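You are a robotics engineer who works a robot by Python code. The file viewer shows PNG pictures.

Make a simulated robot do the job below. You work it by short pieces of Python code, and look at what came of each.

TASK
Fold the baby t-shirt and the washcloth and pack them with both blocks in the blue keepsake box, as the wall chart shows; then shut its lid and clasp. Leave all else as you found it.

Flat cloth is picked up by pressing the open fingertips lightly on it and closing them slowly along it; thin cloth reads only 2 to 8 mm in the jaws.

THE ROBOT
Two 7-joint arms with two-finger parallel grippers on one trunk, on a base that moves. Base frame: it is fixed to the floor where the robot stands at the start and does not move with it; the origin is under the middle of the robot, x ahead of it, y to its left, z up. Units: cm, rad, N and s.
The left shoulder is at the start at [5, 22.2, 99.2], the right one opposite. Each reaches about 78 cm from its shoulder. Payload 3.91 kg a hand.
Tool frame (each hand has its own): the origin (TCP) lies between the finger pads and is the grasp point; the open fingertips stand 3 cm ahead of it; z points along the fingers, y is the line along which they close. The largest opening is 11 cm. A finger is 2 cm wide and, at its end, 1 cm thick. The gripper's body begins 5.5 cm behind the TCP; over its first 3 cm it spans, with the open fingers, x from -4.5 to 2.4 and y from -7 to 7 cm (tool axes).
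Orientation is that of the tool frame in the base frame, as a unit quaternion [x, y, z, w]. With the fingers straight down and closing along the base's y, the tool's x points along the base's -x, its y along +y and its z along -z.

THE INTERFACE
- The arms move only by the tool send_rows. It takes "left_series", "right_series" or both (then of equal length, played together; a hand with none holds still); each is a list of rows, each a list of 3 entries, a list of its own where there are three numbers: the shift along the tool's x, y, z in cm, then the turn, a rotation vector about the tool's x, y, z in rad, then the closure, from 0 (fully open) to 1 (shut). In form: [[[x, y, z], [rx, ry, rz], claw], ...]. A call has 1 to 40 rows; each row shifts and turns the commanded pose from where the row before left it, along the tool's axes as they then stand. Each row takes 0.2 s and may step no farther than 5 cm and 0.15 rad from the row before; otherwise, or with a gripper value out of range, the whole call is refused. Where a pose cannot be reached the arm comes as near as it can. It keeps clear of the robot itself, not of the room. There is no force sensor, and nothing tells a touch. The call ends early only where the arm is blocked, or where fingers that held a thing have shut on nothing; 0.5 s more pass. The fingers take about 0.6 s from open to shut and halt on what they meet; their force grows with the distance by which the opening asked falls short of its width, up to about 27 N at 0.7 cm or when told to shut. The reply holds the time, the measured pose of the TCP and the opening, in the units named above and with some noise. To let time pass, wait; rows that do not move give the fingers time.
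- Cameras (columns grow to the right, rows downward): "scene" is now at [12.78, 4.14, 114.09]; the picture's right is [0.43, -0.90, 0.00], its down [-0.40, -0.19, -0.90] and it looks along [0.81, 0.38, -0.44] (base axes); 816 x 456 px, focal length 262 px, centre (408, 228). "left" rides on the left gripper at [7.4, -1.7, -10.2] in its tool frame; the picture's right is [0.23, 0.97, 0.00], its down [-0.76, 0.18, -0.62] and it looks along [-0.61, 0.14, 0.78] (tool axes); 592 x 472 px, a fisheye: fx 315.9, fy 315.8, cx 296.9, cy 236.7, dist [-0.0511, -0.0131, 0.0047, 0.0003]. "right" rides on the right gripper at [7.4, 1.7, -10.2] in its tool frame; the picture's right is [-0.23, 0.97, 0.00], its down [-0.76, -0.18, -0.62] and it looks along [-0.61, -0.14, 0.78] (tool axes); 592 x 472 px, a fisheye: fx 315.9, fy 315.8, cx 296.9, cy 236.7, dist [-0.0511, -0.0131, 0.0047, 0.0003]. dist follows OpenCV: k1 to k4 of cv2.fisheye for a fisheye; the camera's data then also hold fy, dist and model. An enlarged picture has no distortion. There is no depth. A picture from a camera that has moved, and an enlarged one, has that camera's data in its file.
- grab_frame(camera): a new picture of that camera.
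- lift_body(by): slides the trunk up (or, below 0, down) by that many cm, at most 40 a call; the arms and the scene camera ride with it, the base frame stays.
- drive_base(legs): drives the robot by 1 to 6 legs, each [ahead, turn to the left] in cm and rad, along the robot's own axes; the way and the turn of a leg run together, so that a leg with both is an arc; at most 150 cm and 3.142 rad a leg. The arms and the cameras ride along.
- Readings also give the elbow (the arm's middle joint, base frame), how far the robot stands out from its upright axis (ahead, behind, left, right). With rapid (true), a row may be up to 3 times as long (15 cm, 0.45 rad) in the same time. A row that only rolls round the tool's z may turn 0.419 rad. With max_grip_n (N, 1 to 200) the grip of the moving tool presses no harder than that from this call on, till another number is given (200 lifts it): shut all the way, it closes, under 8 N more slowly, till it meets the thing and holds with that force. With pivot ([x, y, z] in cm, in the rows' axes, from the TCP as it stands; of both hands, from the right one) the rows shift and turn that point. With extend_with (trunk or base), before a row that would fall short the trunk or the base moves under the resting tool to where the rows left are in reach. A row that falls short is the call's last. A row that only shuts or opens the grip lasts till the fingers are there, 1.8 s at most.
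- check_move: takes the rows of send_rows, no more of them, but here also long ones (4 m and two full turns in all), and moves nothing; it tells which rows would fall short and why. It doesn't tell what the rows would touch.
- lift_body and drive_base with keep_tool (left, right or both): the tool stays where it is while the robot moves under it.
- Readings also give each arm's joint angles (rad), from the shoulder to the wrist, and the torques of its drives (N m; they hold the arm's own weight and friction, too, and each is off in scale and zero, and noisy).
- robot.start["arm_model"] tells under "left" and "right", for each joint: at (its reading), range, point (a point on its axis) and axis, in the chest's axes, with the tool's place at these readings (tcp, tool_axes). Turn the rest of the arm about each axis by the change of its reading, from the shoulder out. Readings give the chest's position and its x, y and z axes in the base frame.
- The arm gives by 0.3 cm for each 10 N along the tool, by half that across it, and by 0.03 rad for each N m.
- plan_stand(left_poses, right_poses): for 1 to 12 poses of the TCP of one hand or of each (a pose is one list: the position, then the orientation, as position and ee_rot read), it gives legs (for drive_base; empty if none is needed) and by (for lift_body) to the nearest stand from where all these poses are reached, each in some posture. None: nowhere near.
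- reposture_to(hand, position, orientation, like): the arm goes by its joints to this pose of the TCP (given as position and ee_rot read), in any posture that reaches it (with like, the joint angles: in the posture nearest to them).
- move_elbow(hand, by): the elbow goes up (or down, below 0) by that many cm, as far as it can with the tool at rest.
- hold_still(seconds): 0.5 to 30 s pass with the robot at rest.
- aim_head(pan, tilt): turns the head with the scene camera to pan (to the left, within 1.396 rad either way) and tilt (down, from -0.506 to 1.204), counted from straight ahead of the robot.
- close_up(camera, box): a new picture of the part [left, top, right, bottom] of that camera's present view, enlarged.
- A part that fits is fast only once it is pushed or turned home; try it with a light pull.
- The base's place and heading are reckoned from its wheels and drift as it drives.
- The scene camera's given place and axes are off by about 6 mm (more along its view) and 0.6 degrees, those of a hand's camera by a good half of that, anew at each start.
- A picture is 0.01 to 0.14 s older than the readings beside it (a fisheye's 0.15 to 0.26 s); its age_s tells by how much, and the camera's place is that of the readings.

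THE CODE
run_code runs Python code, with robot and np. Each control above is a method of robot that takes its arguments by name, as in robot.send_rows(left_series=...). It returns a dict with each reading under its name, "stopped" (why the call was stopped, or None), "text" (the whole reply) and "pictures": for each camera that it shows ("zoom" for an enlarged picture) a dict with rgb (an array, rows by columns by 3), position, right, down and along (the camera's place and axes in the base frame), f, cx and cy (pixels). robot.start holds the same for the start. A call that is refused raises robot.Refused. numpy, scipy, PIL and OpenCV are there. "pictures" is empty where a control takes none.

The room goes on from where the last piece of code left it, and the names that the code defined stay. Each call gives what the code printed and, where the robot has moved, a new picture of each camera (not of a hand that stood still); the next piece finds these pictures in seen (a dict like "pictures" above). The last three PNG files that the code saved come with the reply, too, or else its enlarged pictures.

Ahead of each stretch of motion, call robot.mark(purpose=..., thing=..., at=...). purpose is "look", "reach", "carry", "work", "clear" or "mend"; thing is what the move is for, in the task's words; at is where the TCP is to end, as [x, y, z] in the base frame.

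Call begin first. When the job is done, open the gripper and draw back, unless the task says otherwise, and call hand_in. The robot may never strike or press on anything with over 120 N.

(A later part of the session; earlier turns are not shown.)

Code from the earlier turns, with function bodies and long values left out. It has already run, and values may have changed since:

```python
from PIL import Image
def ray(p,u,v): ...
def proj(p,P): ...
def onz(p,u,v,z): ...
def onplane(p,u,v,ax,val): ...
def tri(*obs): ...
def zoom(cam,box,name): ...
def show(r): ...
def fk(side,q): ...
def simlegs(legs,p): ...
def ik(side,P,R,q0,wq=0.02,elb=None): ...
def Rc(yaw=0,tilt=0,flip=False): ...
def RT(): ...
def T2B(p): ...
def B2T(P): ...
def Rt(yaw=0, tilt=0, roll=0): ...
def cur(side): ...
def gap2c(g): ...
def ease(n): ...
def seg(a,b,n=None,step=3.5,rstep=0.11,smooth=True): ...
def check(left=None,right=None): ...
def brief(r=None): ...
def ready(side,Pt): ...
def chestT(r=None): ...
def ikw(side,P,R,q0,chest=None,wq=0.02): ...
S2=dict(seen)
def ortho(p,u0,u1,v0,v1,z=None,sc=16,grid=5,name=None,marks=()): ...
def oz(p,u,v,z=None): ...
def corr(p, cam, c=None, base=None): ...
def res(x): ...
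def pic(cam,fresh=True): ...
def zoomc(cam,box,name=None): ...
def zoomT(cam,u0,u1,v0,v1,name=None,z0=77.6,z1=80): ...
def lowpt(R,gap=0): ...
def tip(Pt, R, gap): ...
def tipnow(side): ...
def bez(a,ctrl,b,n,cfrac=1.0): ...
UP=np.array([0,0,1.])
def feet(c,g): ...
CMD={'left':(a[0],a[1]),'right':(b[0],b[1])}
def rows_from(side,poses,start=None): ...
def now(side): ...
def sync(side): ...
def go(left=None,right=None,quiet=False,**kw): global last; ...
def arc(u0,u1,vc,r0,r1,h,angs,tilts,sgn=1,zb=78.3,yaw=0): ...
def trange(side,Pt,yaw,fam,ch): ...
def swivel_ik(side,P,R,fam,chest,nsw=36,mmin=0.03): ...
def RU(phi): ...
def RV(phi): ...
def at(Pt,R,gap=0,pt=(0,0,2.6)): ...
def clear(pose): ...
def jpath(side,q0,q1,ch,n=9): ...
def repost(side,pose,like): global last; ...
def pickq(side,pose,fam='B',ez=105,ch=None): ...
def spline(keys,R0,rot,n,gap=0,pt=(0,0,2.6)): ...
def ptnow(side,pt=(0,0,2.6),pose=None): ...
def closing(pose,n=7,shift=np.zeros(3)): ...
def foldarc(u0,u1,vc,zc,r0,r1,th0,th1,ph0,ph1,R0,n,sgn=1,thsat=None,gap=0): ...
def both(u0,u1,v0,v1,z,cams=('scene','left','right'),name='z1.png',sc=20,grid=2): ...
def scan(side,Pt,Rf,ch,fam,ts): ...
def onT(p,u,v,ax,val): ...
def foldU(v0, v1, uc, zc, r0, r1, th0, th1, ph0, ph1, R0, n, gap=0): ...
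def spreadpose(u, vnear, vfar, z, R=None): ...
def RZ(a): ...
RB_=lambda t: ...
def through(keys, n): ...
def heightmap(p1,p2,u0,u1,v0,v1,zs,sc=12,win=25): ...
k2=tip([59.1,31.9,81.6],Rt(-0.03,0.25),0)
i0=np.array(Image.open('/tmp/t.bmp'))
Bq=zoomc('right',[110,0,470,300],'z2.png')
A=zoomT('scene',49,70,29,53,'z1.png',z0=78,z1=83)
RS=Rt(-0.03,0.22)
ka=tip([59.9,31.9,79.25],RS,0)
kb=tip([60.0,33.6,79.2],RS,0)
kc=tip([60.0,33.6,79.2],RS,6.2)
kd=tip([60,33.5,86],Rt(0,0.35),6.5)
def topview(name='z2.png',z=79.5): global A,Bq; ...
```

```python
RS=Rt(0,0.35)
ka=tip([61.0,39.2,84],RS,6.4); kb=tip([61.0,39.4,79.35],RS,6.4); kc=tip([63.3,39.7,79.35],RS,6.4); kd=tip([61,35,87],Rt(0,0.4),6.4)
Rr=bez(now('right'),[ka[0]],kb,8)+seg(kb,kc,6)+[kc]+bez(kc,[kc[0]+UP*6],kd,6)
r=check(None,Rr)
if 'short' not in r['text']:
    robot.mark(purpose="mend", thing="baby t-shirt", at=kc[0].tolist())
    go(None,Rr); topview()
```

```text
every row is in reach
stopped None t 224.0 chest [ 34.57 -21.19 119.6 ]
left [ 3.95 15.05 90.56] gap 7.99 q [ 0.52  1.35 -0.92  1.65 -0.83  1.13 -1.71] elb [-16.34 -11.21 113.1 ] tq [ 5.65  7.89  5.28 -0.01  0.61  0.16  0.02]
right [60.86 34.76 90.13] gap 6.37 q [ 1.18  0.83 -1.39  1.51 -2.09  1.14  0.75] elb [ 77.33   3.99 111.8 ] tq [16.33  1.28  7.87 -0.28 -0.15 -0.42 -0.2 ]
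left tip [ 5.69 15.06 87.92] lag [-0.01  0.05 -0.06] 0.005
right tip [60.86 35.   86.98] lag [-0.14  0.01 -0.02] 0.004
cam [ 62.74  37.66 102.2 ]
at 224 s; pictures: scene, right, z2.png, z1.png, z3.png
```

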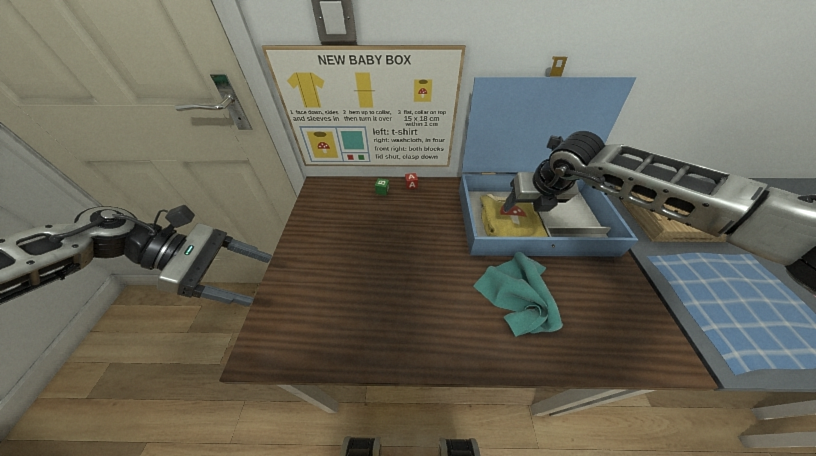

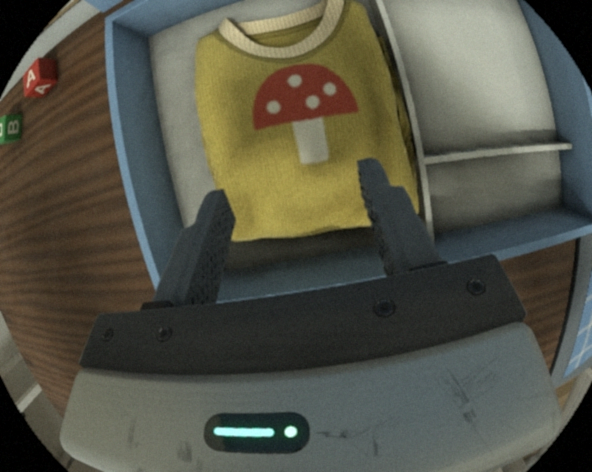

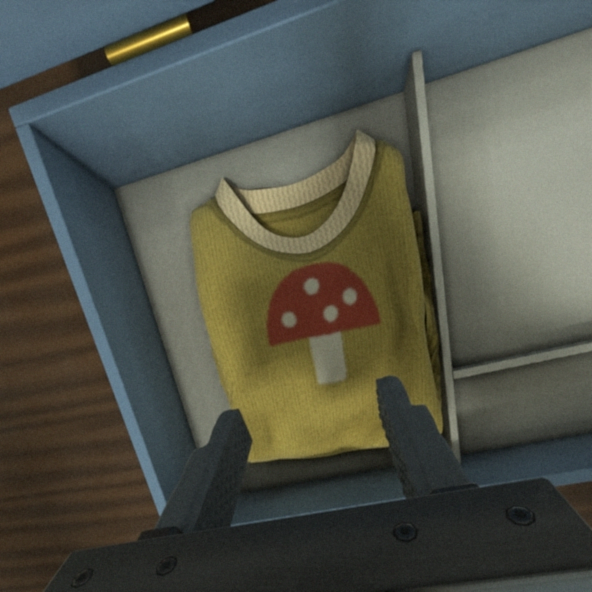

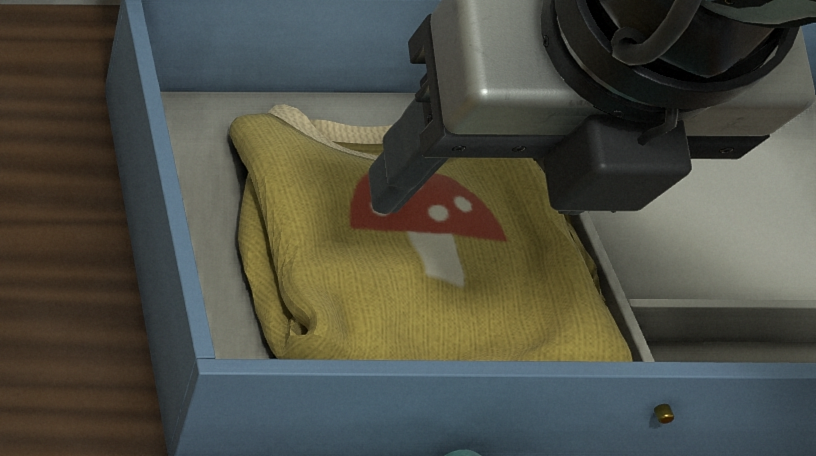

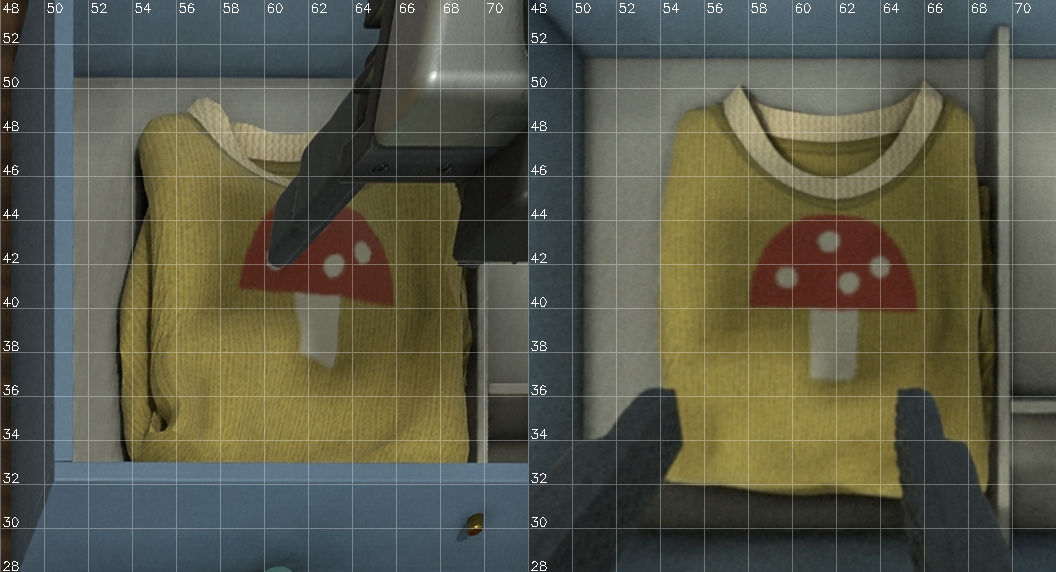

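```python
Bz=zoomc('right',[185,0,425,250]); Az=zoomT('scene',52,70,31,52,z0=79,z1=82)
for n,ob in dict(tipL=[(A,279,104),(Bq,224,177)],dot3=[(A,438,213),(Bq,331,314)],dot4=[(A,463,204),(Bq,349,296)],capL=[(A,351,227),(Bq,270,346)],capR=[(A,507,240),(Bq,381,322)],stemL=[(A,427,275),(Bq,317,383)],stemR=[(A,466,287),(Bq,346,381)]).items():
    X,e=tri(*ob); print(n,B2T(X),e)
for z in (78.6,79.0,79.4): print('bottom left',oz(A,239,240,z),oz(A,247,285,z),'tipR',oz(Bq,359,130,z))
for z in (79.5,80.2,81): print('nose',oz(Bq,260,461,z),oz(Bq,380,449,z),'left',oz(Bq,203,310,z))
H,Sc=heightmap(Az,Bz,52,70,32,52,np.arange(78.2,83.5,.1),sc=14,win=45)
print(np.where(Sc>0.3,H,np.nan)[7::21,7::21].round(1))
```

```text
tipL [57.56 50.58 78.61] [0.03, 0.03]
dot3 [62.63 40.92 80.48] [0.0, 0.0]
dot4 [63.98 41.69 80.34] [0.05, 0.05]
capL [58.35 39.88 80.63] [0.03, 0.03]
capR [65.7  39.82 79.84] [0.01, 0.01]
stemL [60.96 36.88 80.72] [0.09, 0.09]
stemR [62.83 36.62 80.19] [0.03, 0.03]
bottom left [53.88 40.95 78.6 ] [53.76 38.1  78.6 ] tipR [66.23 50.75 78.6 ]
bottom left [53.73 40.57 79.  ] [53.61 37.74 79.  ] tipR [66.17 50.53 79.  ]
bottom left [53.59 40.19 79.4 ] [53.46 37.38 79.4 ] tipR [66.11 50.3  79.4 ]
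nose [55.23 32.05 79.5 ] [64.36 31.28 79.5 ] left [54.12 43.28 79.5 ]
nose [55.46 32.22 80.2 ] [64.31 31.47 80.2 ] left [54.38 43.1  80.2 ]
nose [55.73 32.42 81.  ] [64.25 31.7  81.  ] left [54.69 42.91 81.  ]
[[ nan  nan  nan 82.6  nan  nan 78.3  nan  nan  nan  nan  nan]
 [ nan  nan  nan  nan  nan  nan  nan  nan  nan  nan  nan 80.7]
 [ nan  nan  nan 79.5  nan  nan 78.2  nan  nan  nan  nan  nan]
 [ nan  nan  nan  nan  nan  nan  nan  nan  nan  nan  nan  nan]
 [ nan  nan  nan  nan  nan  nan  nan  nan  nan  nan  nan  nan]
 [ nan  nan  nan  nan  nan  nan  nan  nan  nan  nan  nan 79.4]
 [ nan  nan  nan  nan  nan  nan  nan 80.4 80.3 80.1 79.8  nan]
 [ nan  nan  nan  nan  nan 80.4 80.4 80.4 80.3 80.  79.9 80.2]
 [ nan  nan  nan  nan 80.5 80.4 80.4 80.3 80.2 79.9 80.2 80.2]
 [ nan  nan  nan  nan  nan 80.5 80.4 80.3 80.   nan 80.2 80.3]
 [82.8  nan  nan  nan  nan 80.6 80.5 80.4  nan  nan 80.3 80.3]
 [ nan  nan  nan  nan  nan  nan  nan  nan  nan  nan 80.3 80.3]
 [ nan  nan  nan  nan  nan  nan  nan  nan  nan  nan 80.4 80.4]]
at 224 s; pictures: 385_zoom.png, 388_zoom.png
```

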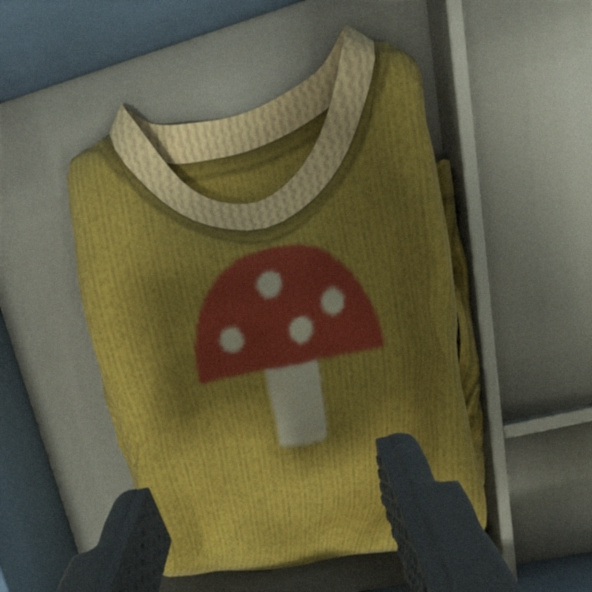

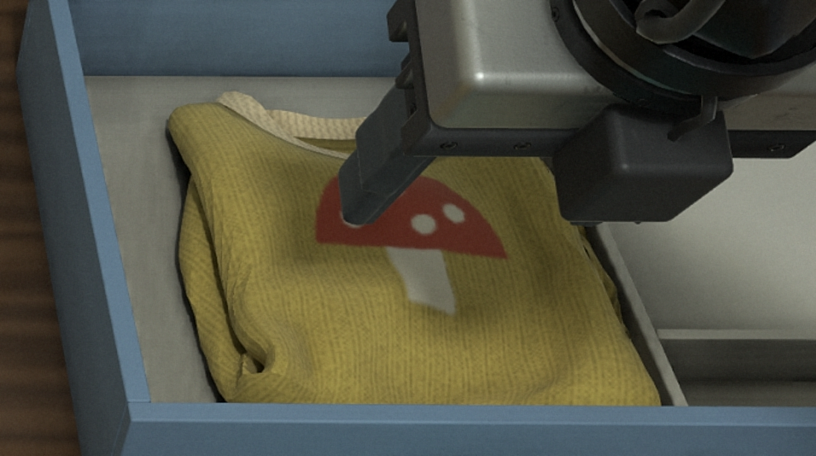

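```python
RS=Rt(0,0.45)
ka=tip([61.2,42.3,84],RS,7.6); kb=tip([61.2,42.6,79.25],RS,7.6); kc=tip([61.4,44.9,79.25],Rt(0.04,0.48),7.6); kd=tip([61,36,87],Rt(0,0.4),7.6)
Rr=bez(now('right'),[ka[0]],kb,8)+seg(kb,kc,6)+[kc]+bez(kc,[kc[0]+UP*6],kd,7)
r=check(None,Rr)
if 'short' not in r['text']:
    robot.mark(purpose="mend", thing="baby t-shirt", at=kc[0].tolist())
    go(None,Rr); topview()
```

```text
every row is in reach
stopped None t 228.8 chest [ 34.56 -21.19 119.53]
left [ 3.95 15.05 90.56] gap 7.99 q [ 0.52  1.35 -0.92  1.66 -0.83  1.13 -1.71] elb [-16.34 -11.21 113.1 ] tq [5.68 8.13 5.34 0.13 0.61 0.11 0.03]
right [60.91 35.69 90.07] gap 7.63 q [ 1.2   0.81 -1.41  1.47 -2.08  1.13  0.73] elb [ 76.82   4.61 111.9 ] tq [17.01  1.    8.05 -0.12 -0.13 -0.31 -0.19]
left tip [ 5.69 15.06 87.92] lag [-0.01  0.05 -0.06] 0.005
right tip [60.91 35.94 86.92] lag [-0.09 -0.06 -0.08] 0.003
cam [ 62.77  38.56 102.16]
at 229 s; pictures: scene, right, z2.png, z1.png, z3.png
```

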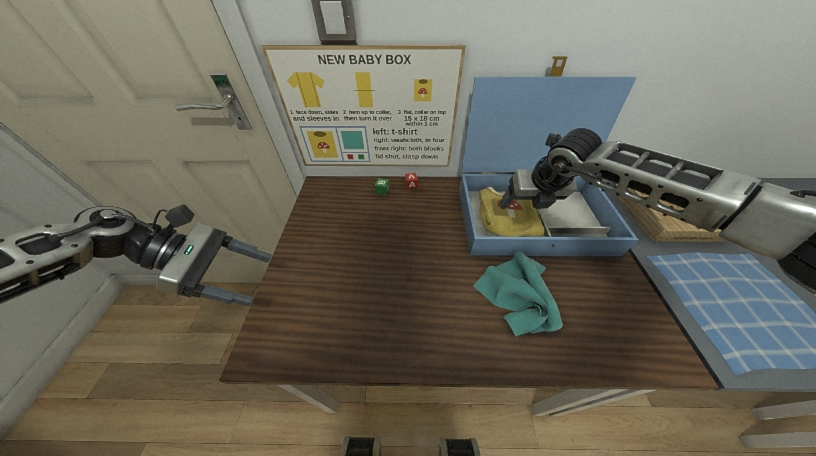

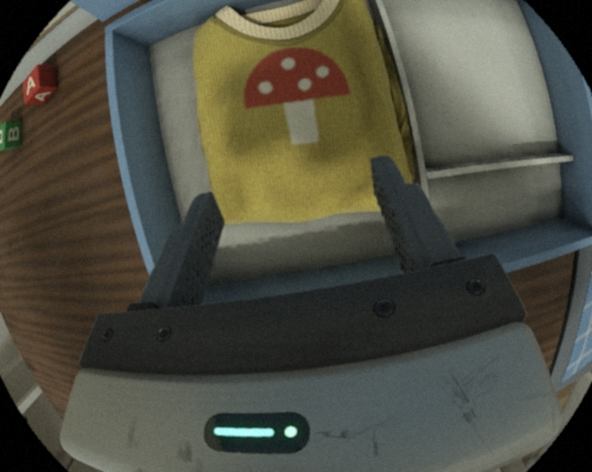

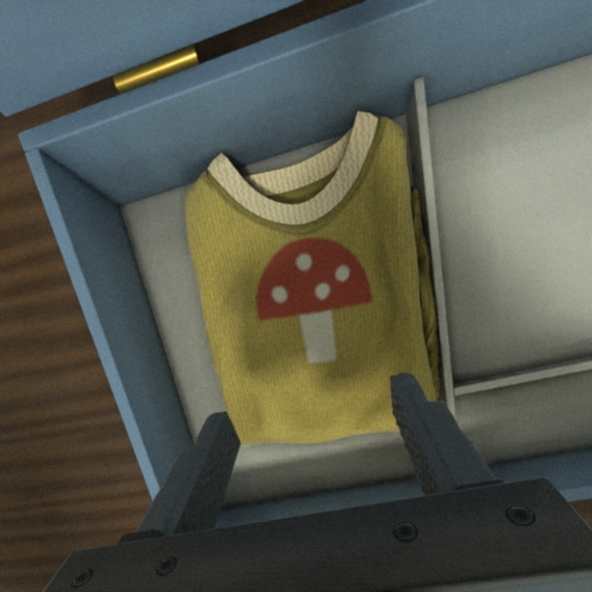

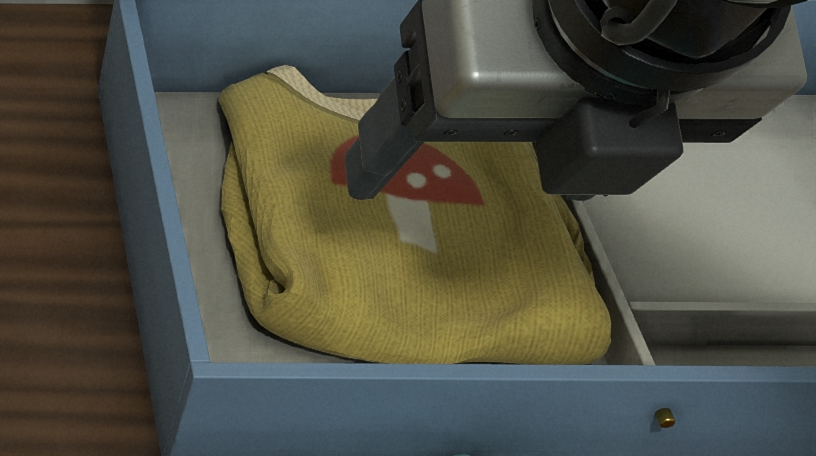

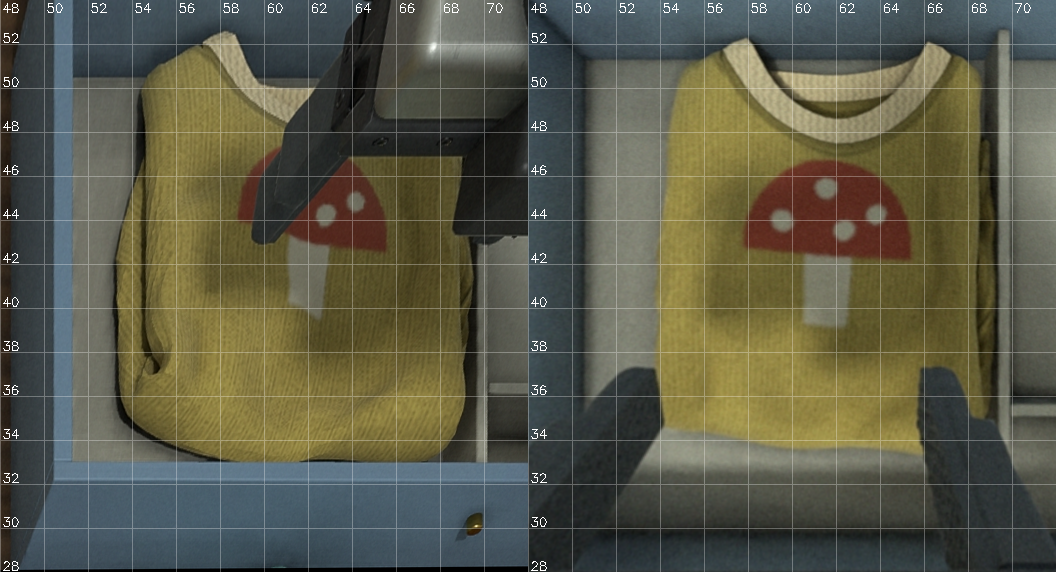

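```python
RS=Rt(0,0.36)
ka=tip([60.0,38.3,84],RS,7.6); kb=tip([60.0,38.4,79.25],RS,7.6); kc=tip([60.85,38.6,79.25],RS,7.6); kd=tip([61,32,89],Rt(0,0.4),7.6)
Rr=bez(now('right'),[ka[0]],kb,7)+seg(kb,kc,3)+[kc]+bez(kc,[kc[0]+UP*7],kd,7)
robot.mark(purpose="mend", thing="baby t-shirt", at=kc[0].tolist())
go(None,Rr); topview()
```

```text
stopped None t 232.8 chest [ 34.56 -21.19 119.62]
left [ 3.96 15.04 90.56] gap 7.99 q [ 0.52  1.35 -0.92  1.65 -0.83  1.13 -1.71] elb [-16.34 -11.21 113.1 ] tq [5.79 8.37 5.23 0.03 0.6  0.13 0.05]
right [60.89 31.73 92.07] gap 7.63 q [ 1.21  0.92 -1.41  1.69 -2.09  1.19  0.83] elb [ 79.25   2.29 113.  ] tq [15.88  1.24  8.32 -0.1  -0.17 -0.26 -0.19]
left tip [ 5.7  15.05 87.92] lag [-0.    0.04 -0.06] 0.005
right tip [60.89 31.98 88.92] lag [-0.11 -0.02 -0.08] 0.008
cam [ 62.77  34.63 104.14]
at 233 s; pictures: scene, right, z2.png, z1.png, z3.png
```

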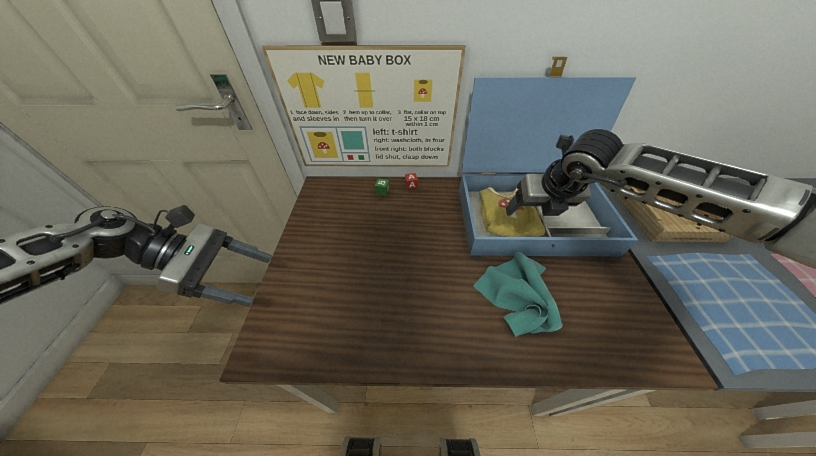

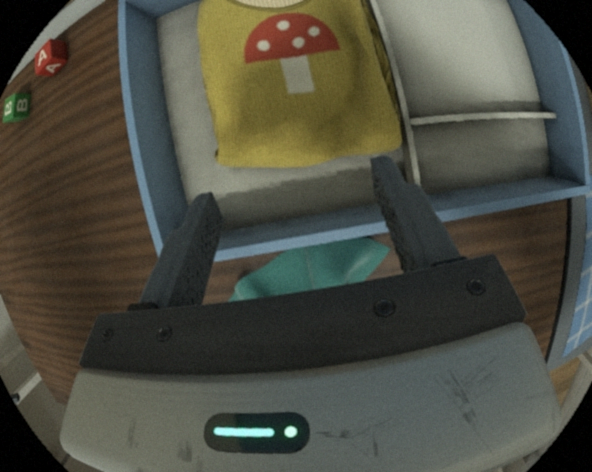

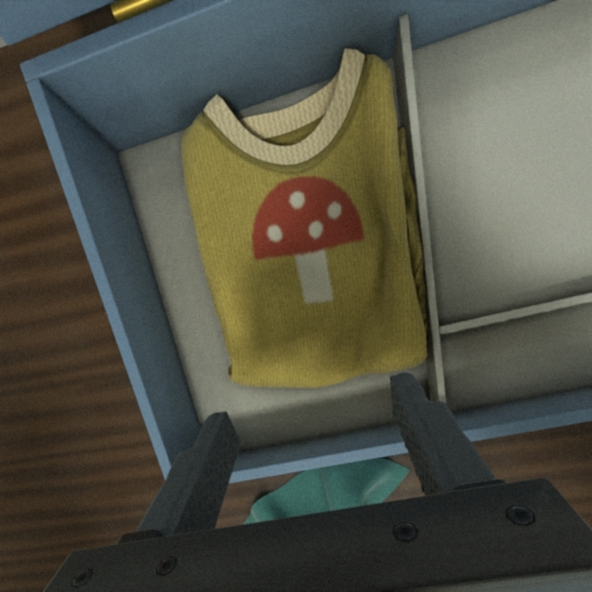

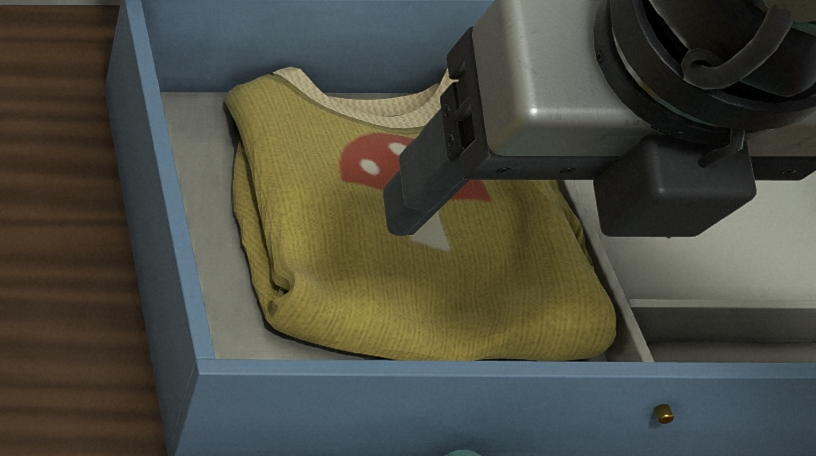

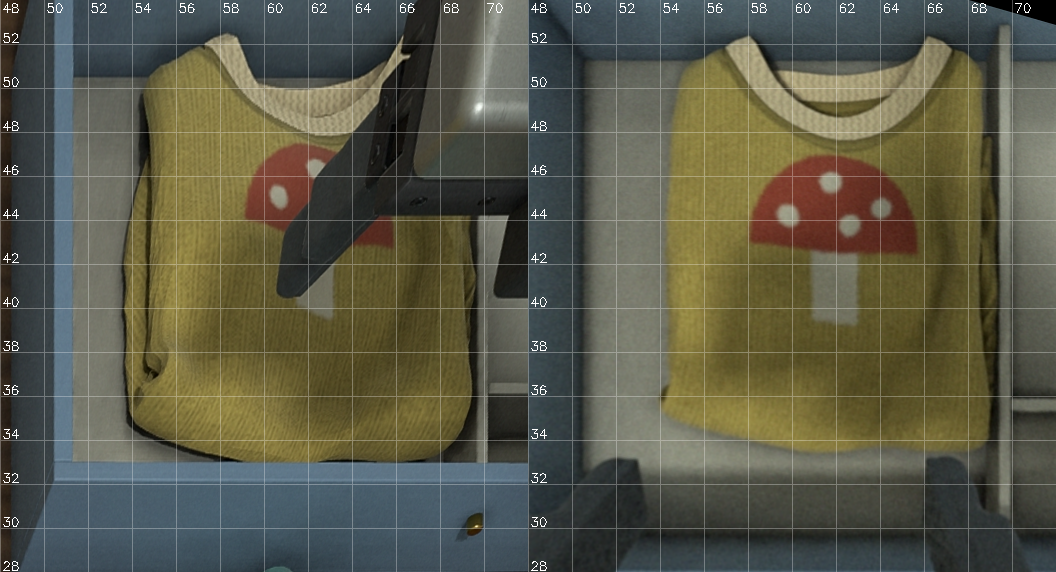

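```python
A=zoomT('scene',47,69,5,29,'z1.png',z0=78,z1=82)
ortho(A,45,71,4,30,z=78.3,sc=32,grid=2,name='z2.png')
p=corr(S2['right'],S2['right'],base='right'); ortho(p,45,71,4,30,z=78.3,sc=32,grid=2,name='z3.png')
```

```text
at 233 s; pictures: z1.png, z2.png, z3.png
```

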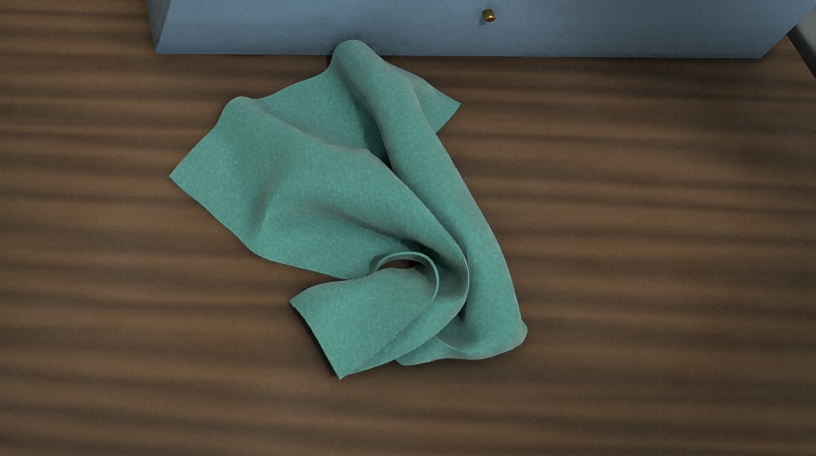

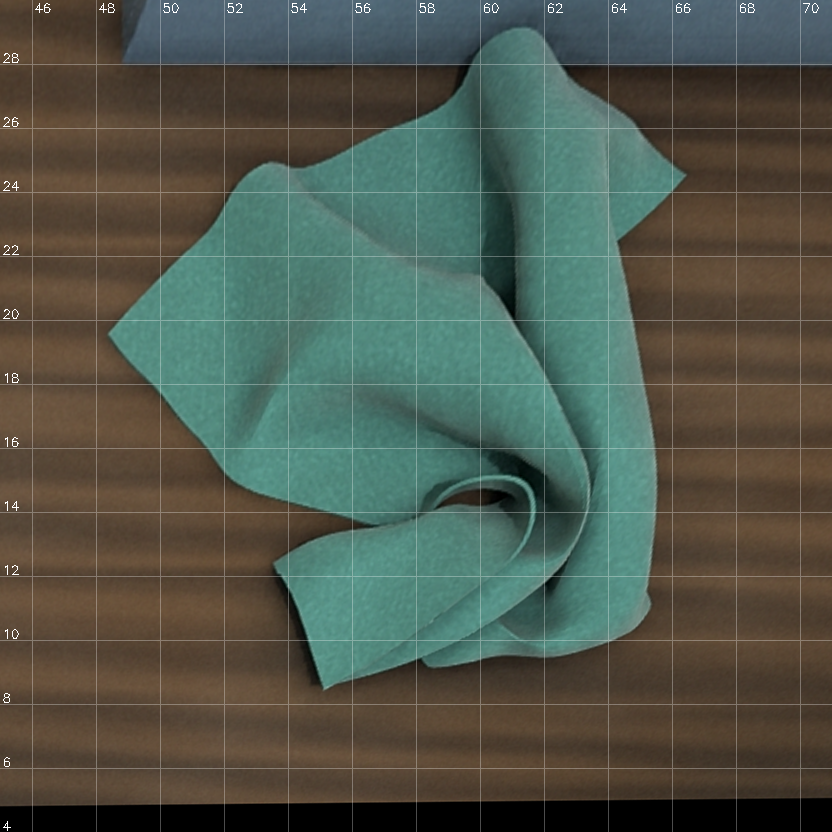

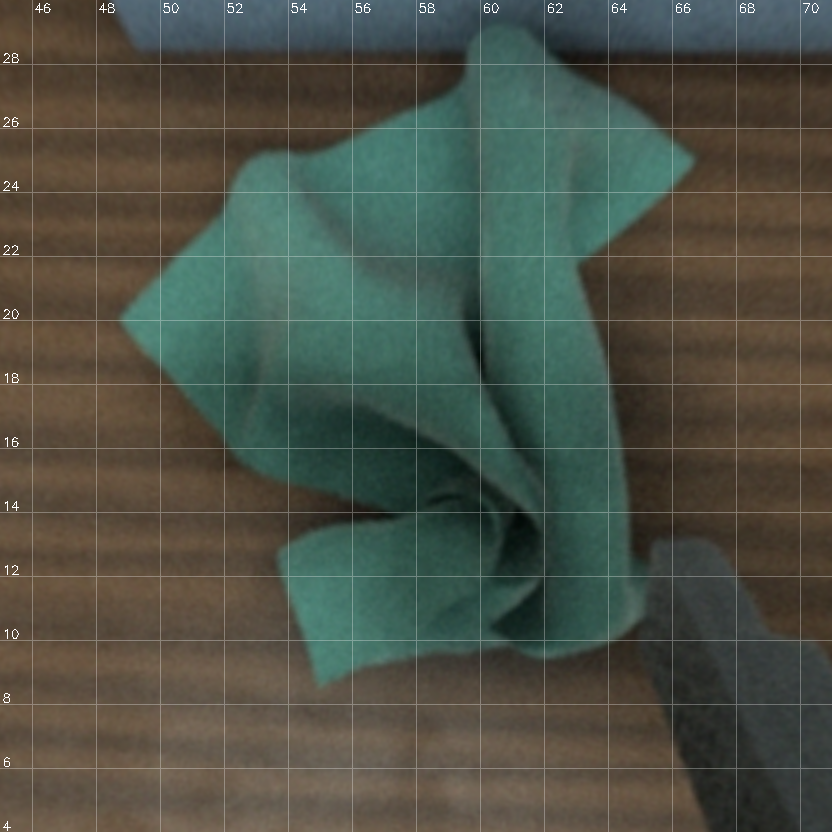

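```python
RJ=Rt(-np.pi/2,0.5); RK=Rt(np.pi/2,0.5)
hl=tip([50.2,19.7,83],RJ,2.9); hr=tip([64.8,24.4,84],RK,2.9)
L=bez(now('left'),[tip([35,18,90],RJ,5)[0]],hl,20)
Rr=through([now('right'),tip([64,26,89],Rt(0.9,0.45),4),hr],20)
r=check(L,Rr)
if 'short' not in r['text']:
    robot.mark(purpose="reach", thing="washcloth", at=hr[0].tolist())
    go(L,Rr)
    ims=[]
    for c,u0 in (('left',44),('right',56)):
        ortho(pic(c),u0,u0+14,14,30,z=78.15,sc=36,grid=2,name='/tmp/t.bmp'); ims.append(np.array(Image.open('/tmp/t.bmp')))
    Image.fromarray(np.hstack(ims)).save('z3.png')
```

```text
every row is in reach
stopped None t 237.5 chest [ 34.57 -21.19 119.49]
left [49.64 19.75 86.18] gap 2.99 q [ 1.    0.02 -1.39  1.32 -1.99  1.1  -0.36] elb [ 13.77   9.05 103.8 ] tq [10.36 -2.98  5.03  2.34  0.06 -0.46  0.02]
right [65.24 24.35 87.08] gap 2.84 q [ 1.07  1.08 -1.39  1.43 -1.25  1.15 -1.4 ] elb [ 82.13  -2.09 112.3 ] tq [13.34  3.17  7.59  0.09  0.34 -0.19 -0.13]
left tip [50.2  19.75 83.07] lag [0.   0.05 0.07] 0.002
right tip [64.68 24.35 83.97] lag [-0.12 -0.05 -0.03] 0.004
at 238 s; pictures: scene, right, left, z3.png
```

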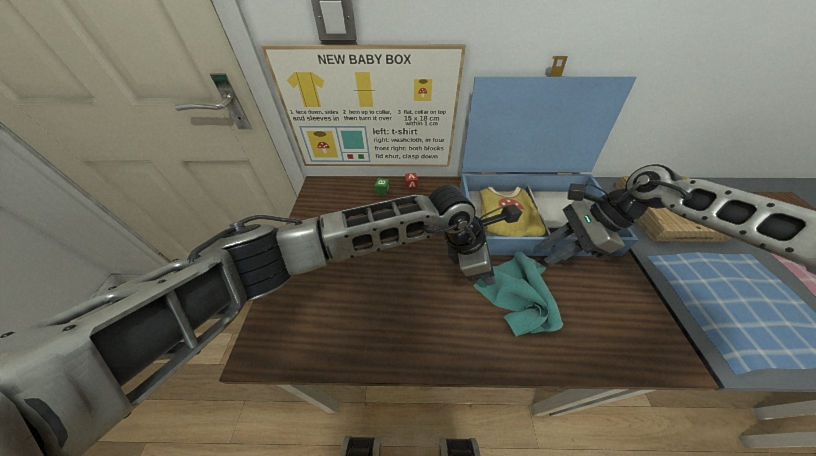

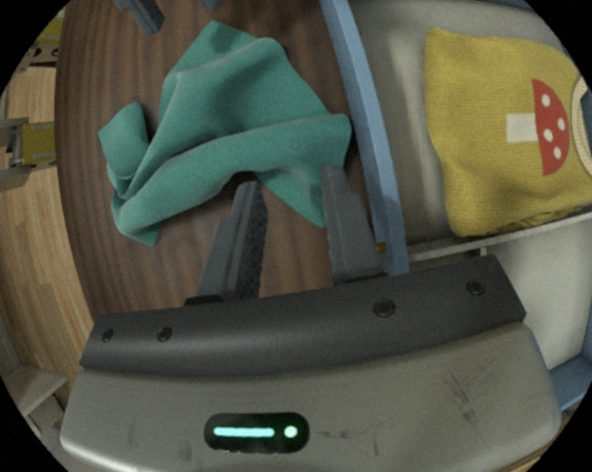

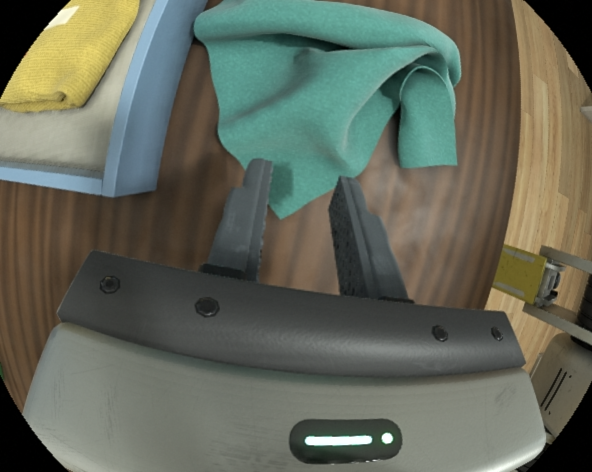

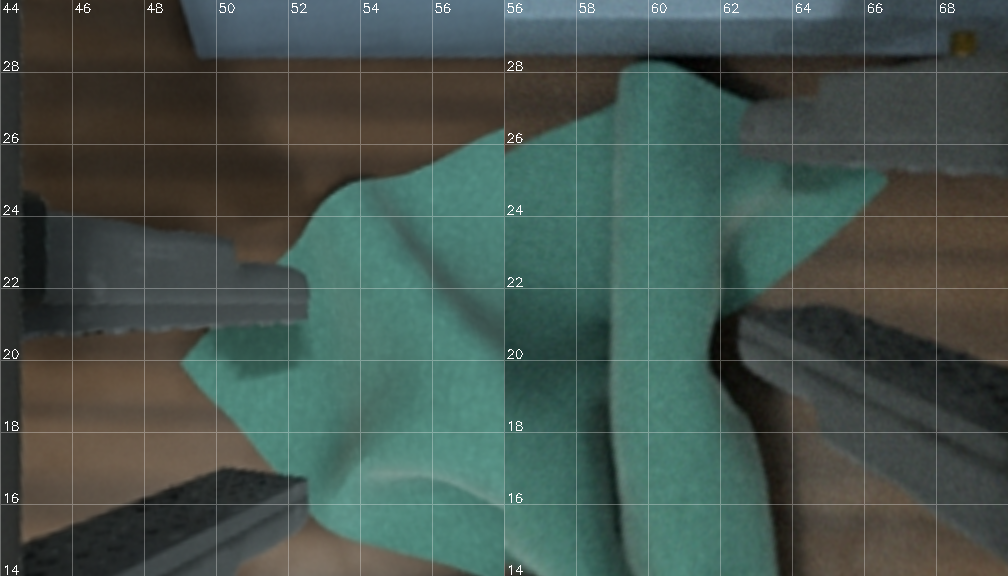

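```python
gl=tip([50.75,19.8,77.65],RJ,2.9); gr=tip([64.9,24.8,77.65],RK,2.9)
robot.mark(purpose="reach", thing="washcloth", at=gr[0].tolist())
go(seg(now('left'),gl,6),seg(now('right'),gr,6))
if all(0.1<cur(sd)[0][2]-CMD[sd][0][2]<0.9 for sd in CMD):
    go(closing(now('left'),6),closing(now('right'),6))
    zoomc('left',[200,100,400,300],'z1.png'); zoomc('right',[200,100,400,300],'z2.png')
```

```text
stopped None t 239.3 chest [ 34.49 -21.36 119.52]
left [50.23 19.83 81.23] gap 2.84 q [ 0.93 -0.03 -1.43  1.17 -2.01  1.   -0.45] elb [ 15.21   7.77 102.1 ] tq [ 7.22 -2.67  1.65  0.17 -0.14  0.36  0.08]
right [65.3  24.8  81.22] gap 2.88 q [ 0.97  0.98 -1.39  1.26 -1.24  1.07 -1.52] elb [ 80.28  -0.78 109.5 ] tq [ 9.97  3.17  2.88 -1.16 -0.54 -0.84 -0.18]
left tip [50.8  19.85 78.12] lag [0.04 0.03 0.47] 0.01
right tip [64.73 24.8  78.11] lag [-0.17 -0.    0.46] 0.005
stopped None t 242.1 chest [ 34.51 -21.32 119.5 ]
left [50.27 19.84 81.23] gap 0.18 q [ 0.93 -0.03 -1.43  1.18 -2.01  0.99 -0.45] elb [ 15.21   7.77 102.  ] tq [ 6.91 -1.96  1.84  0.24 -0.08  0.4   0.05]
right [65.29 24.9  81.23] gap 0.22 q [ 0.97  0.98 -1.39  1.26 -1.24  1.06 -1.52] elb [ 80.4   -0.87 109.5 ] tq [ 8.56  2.99  2.12 -0.91 -0.34  0.08 -0.16]
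left tip [50.85 19.87 78.12] lag [0.08 0.04 0.47] 0.012
right tip [64.72 24.94 78.12] lag [-0.17  0.1   0.47] 0.013
at 242 s; pictures: scene, right, left, z1.png, z2.png
```

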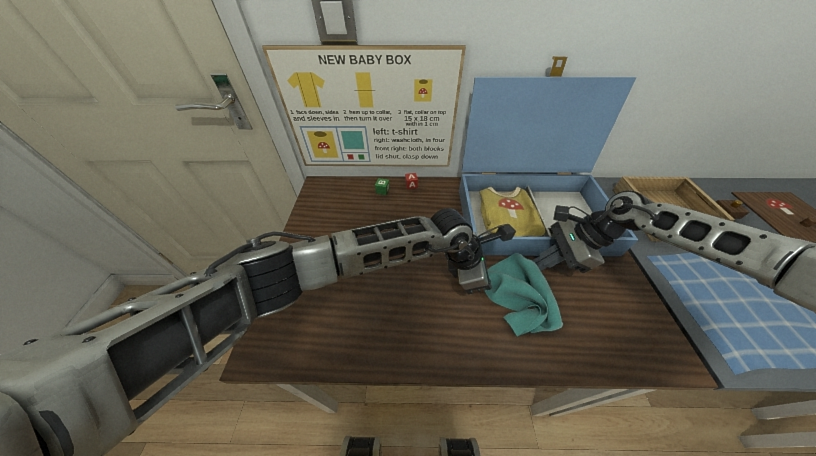

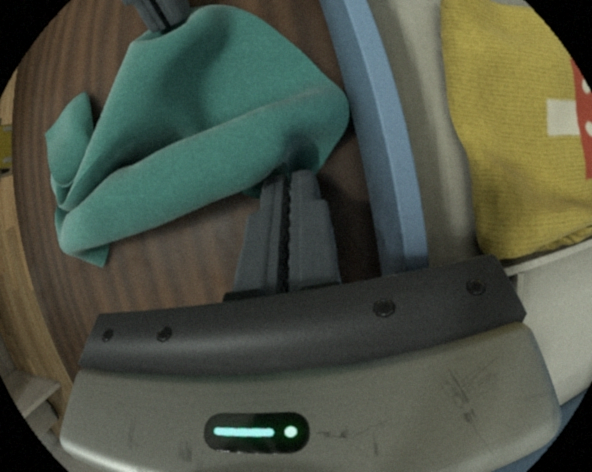

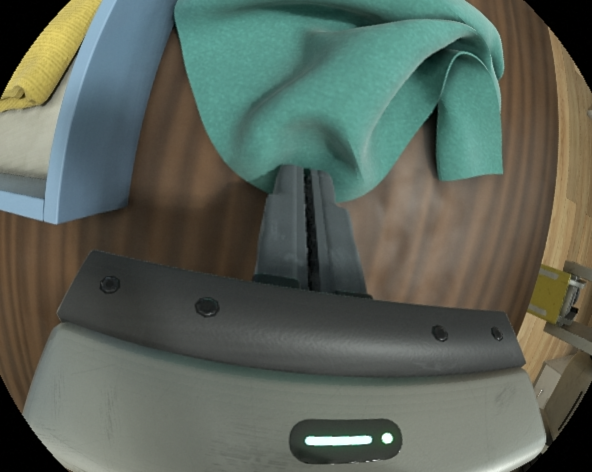

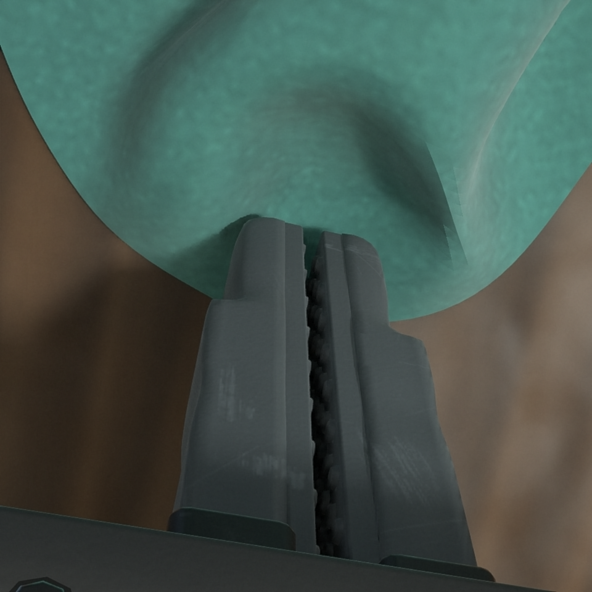

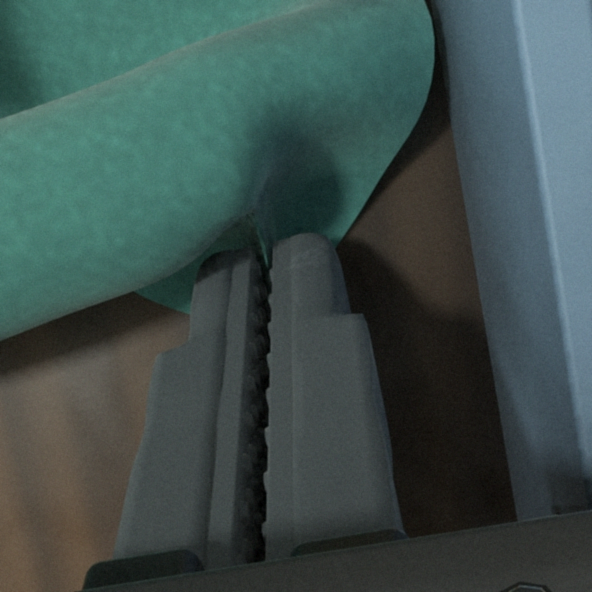

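```python
RJ2=Rt(-np.pi/2-0.7,0.35); RK2=Rt(np.pi/2+0.7,0.35)
WP=(0,0,2.7)
L=through([now('left'),at([47,19.5,88],Rt(-np.pi/2-0.1,0.45),0,WP),at([36,21,102],Rt(-np.pi/2-0.4,0.4),0,WP),at([22,25,108],RJ2,0,WP)],24)
Rr=through([now('right'),at([63.5,22.5,88],Rt(np.pi/2+0.1,0.45),0,WP),at([54.5,22,102],Rt(np.pi/2+0.4,0.4),0,WP),at([42,25,108],RK2,0,WP)],24)
print([round(float(np.linalg.norm(ptnow('left',WP,a)-ptnow('right',WP,b))),1) for a,b in zip(L,Rr)])
r=check(L,Rr)
if 'short' not in r['text']:
    robot.mark(purpose="carry", thing="washcloth", at=Rr[-1][0].tolist())
    go(L,Rr)
    A=zoomT('scene',12,52,20,30,'z1.png',z0=78,z1=112)
```

```text
[14.0, 14.4, 14.8, 15.3, 15.8, 16.4, 17.1, 17.6, 17.9, 18.1, 18.2, 18.3, 18.3, 18.5, 18.7, 18.9, 19.1, 19.3, 19.4, 19.6, 19.7, 19.8, 19.9, 20.0]
every row is in reach
stopped None t 247.4 chest [ 34.59 -21.2  119.59]
left [ 21.37  25.62 110.52] gap 0.18 q [ 1.54  0.58 -1.24  1.42 -1.28  1.82 -1.35] elb [ -2.46   9.62 119.6 ] tq [12.84  1.37  4.74 -1.77 -0.36  0.76  0.06]
right [ 42.41  25.42 110.54] gap 0.22 q [ 1.6   0.47 -1.32  1.39 -1.24  1.74 -1.28] elb [ 68.38  11.28 120.8 ] tq [19.36  1.5   6.33 -1.81 -0.15  1.24 -0.18]
left tip [ 21.47  25.55 107.36] lag [ 0.08  0.02 -0.02] 0.01
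right tip [ 42.33  25.35 107.38] lag [-0.29 -0.18  0.  ] 0.01
at 247 s; pictures: scene, right, left, z1.png
```

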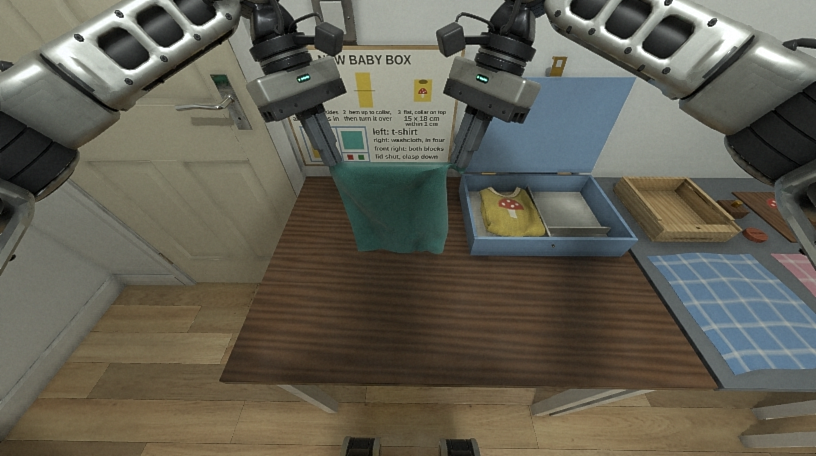

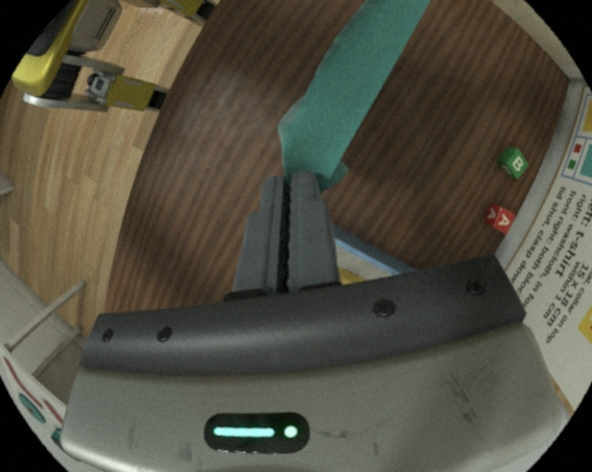

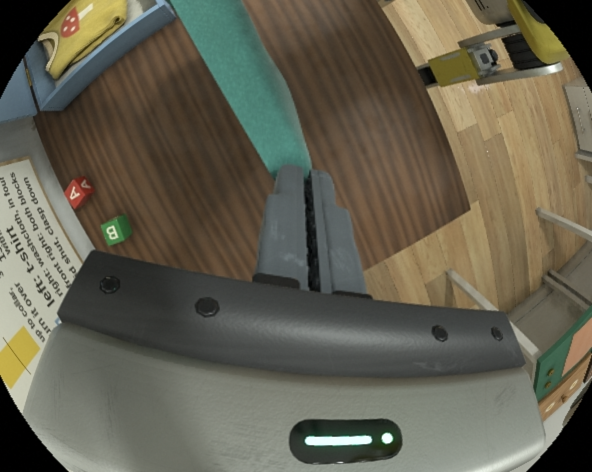

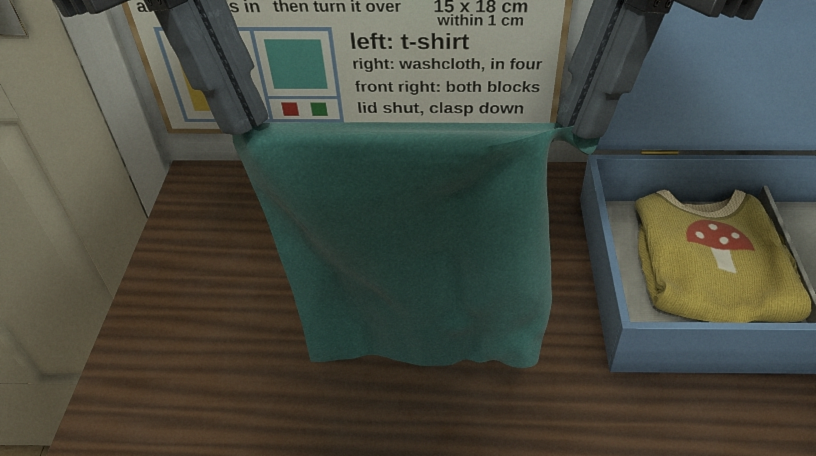

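```python
for uv in [(311,362),(537,366),(233,137),(552,135),(551,300),(597,150),(425,366)]:
    print(uv,[onT(A,*uv,1,v) for v in (23,24.5)])
B1=zoomc('right',[230,0,460,230],'z2.png'); B2=zoomc('left',[130,0,360,230],'z3.png'); zoomT('scene',34,46,22,27,'z1.png',z0=96,z1=111)
```

```text
(311, 362) [array([23.09, 23.  , 86.49]), array([22.57, 24.5 , 84.42])]
(537, 366) [array([41.04, 23.  , 86.12]), array([41.35, 24.5 , 84.02])]
(233, 137) [array([ 21.93,  23.  , 107.99]), array([ 21.36,  24.5 , 106.9 ])]
(552, 135) [array([ 39.83,  23.  , 108.15]), array([ 40.09,  24.5 , 107.07])]
(551, 300) [array([41.29, 23.  , 94.12]), array([41.61, 24.5 , 92.39])]
(597, 150) [array([ 42.5 ,  23.  , 107.13]), array([ 42.87,  24.5 , 106.  ])]
(425, 366) [array([32.14, 23.  , 86.03]), array([32.03, 24.5 , 83.94])]
at 248 s; pictures: z2.png, z3.png, z1.png
```

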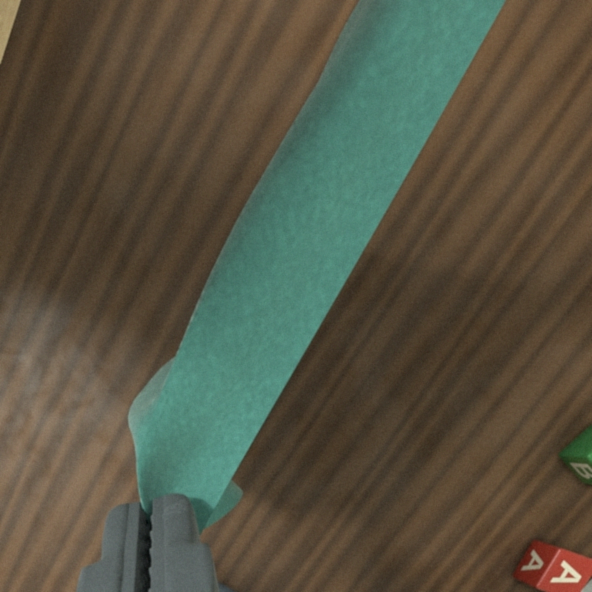

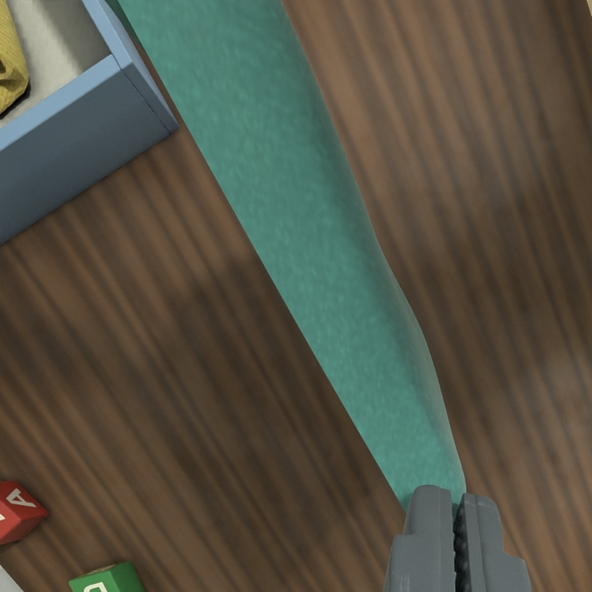

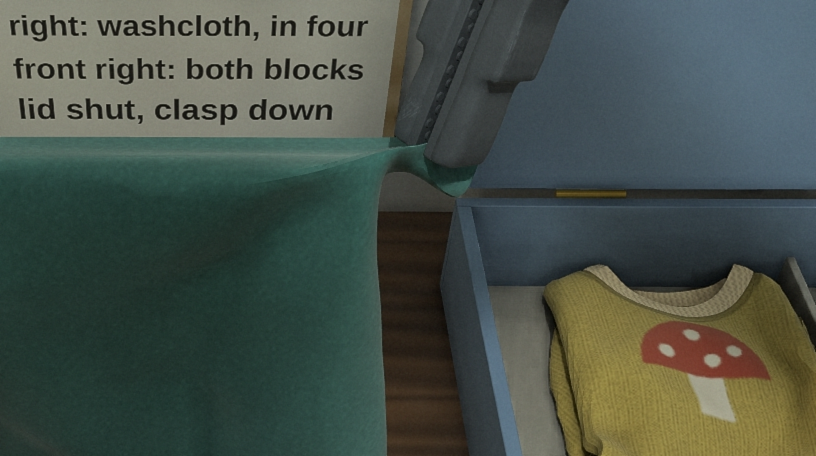

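```python
l1=at([22.3,29,103.5],RU(1.0)@RJ2,0,WP); r1=at([41.7,29,103.5],RU(1.0)@RK2,0,WP)
L=seg(now('left'),l1,12); Rr=seg(now('right'),r1,12)
r=check(L,Rr)
if 'short' not in r['text']:
    robot.mark(purpose="work", thing="washcloth", at=Rr[-1][0].tolist())
    go(L,Rr)
    A=zoomT('scene',12,52,22,32,'z1.png',z0=78,z1=108)
```

```text
every row is in reach
stopped None t 251.0 chest [ 34.58 -21.2  119.59]
left [ 21.62  27.2  105.28] gap 0.18 q [ 1.31  0.9  -1.32  2.17 -2.31  1.19 -1.09] elb [ -9.8   3.3 115. ] tq [ 9.    1.57  5.56 -0.96 -0.61 -0.1   0.  ]
right [ 42.29  27.05 105.3 ] gap 0.22 q [ 1.45  0.74 -1.47  2.13 -2.35  1.22 -0.92] elb [ 75.28   7.09 116.8 ] tq [15.66  1.19  8.16 -1.13 -0.54 -0.08 -0.19]
left tip [ 23.11  28.6  102.87] lag [ 0.02  0.01 -0.09] 0.005
right tip [ 40.78  28.44 102.9 ] lag [-0.12 -0.14 -0.07] 0.004
at 251 s; pictures: scene, right, left, z1.png
```

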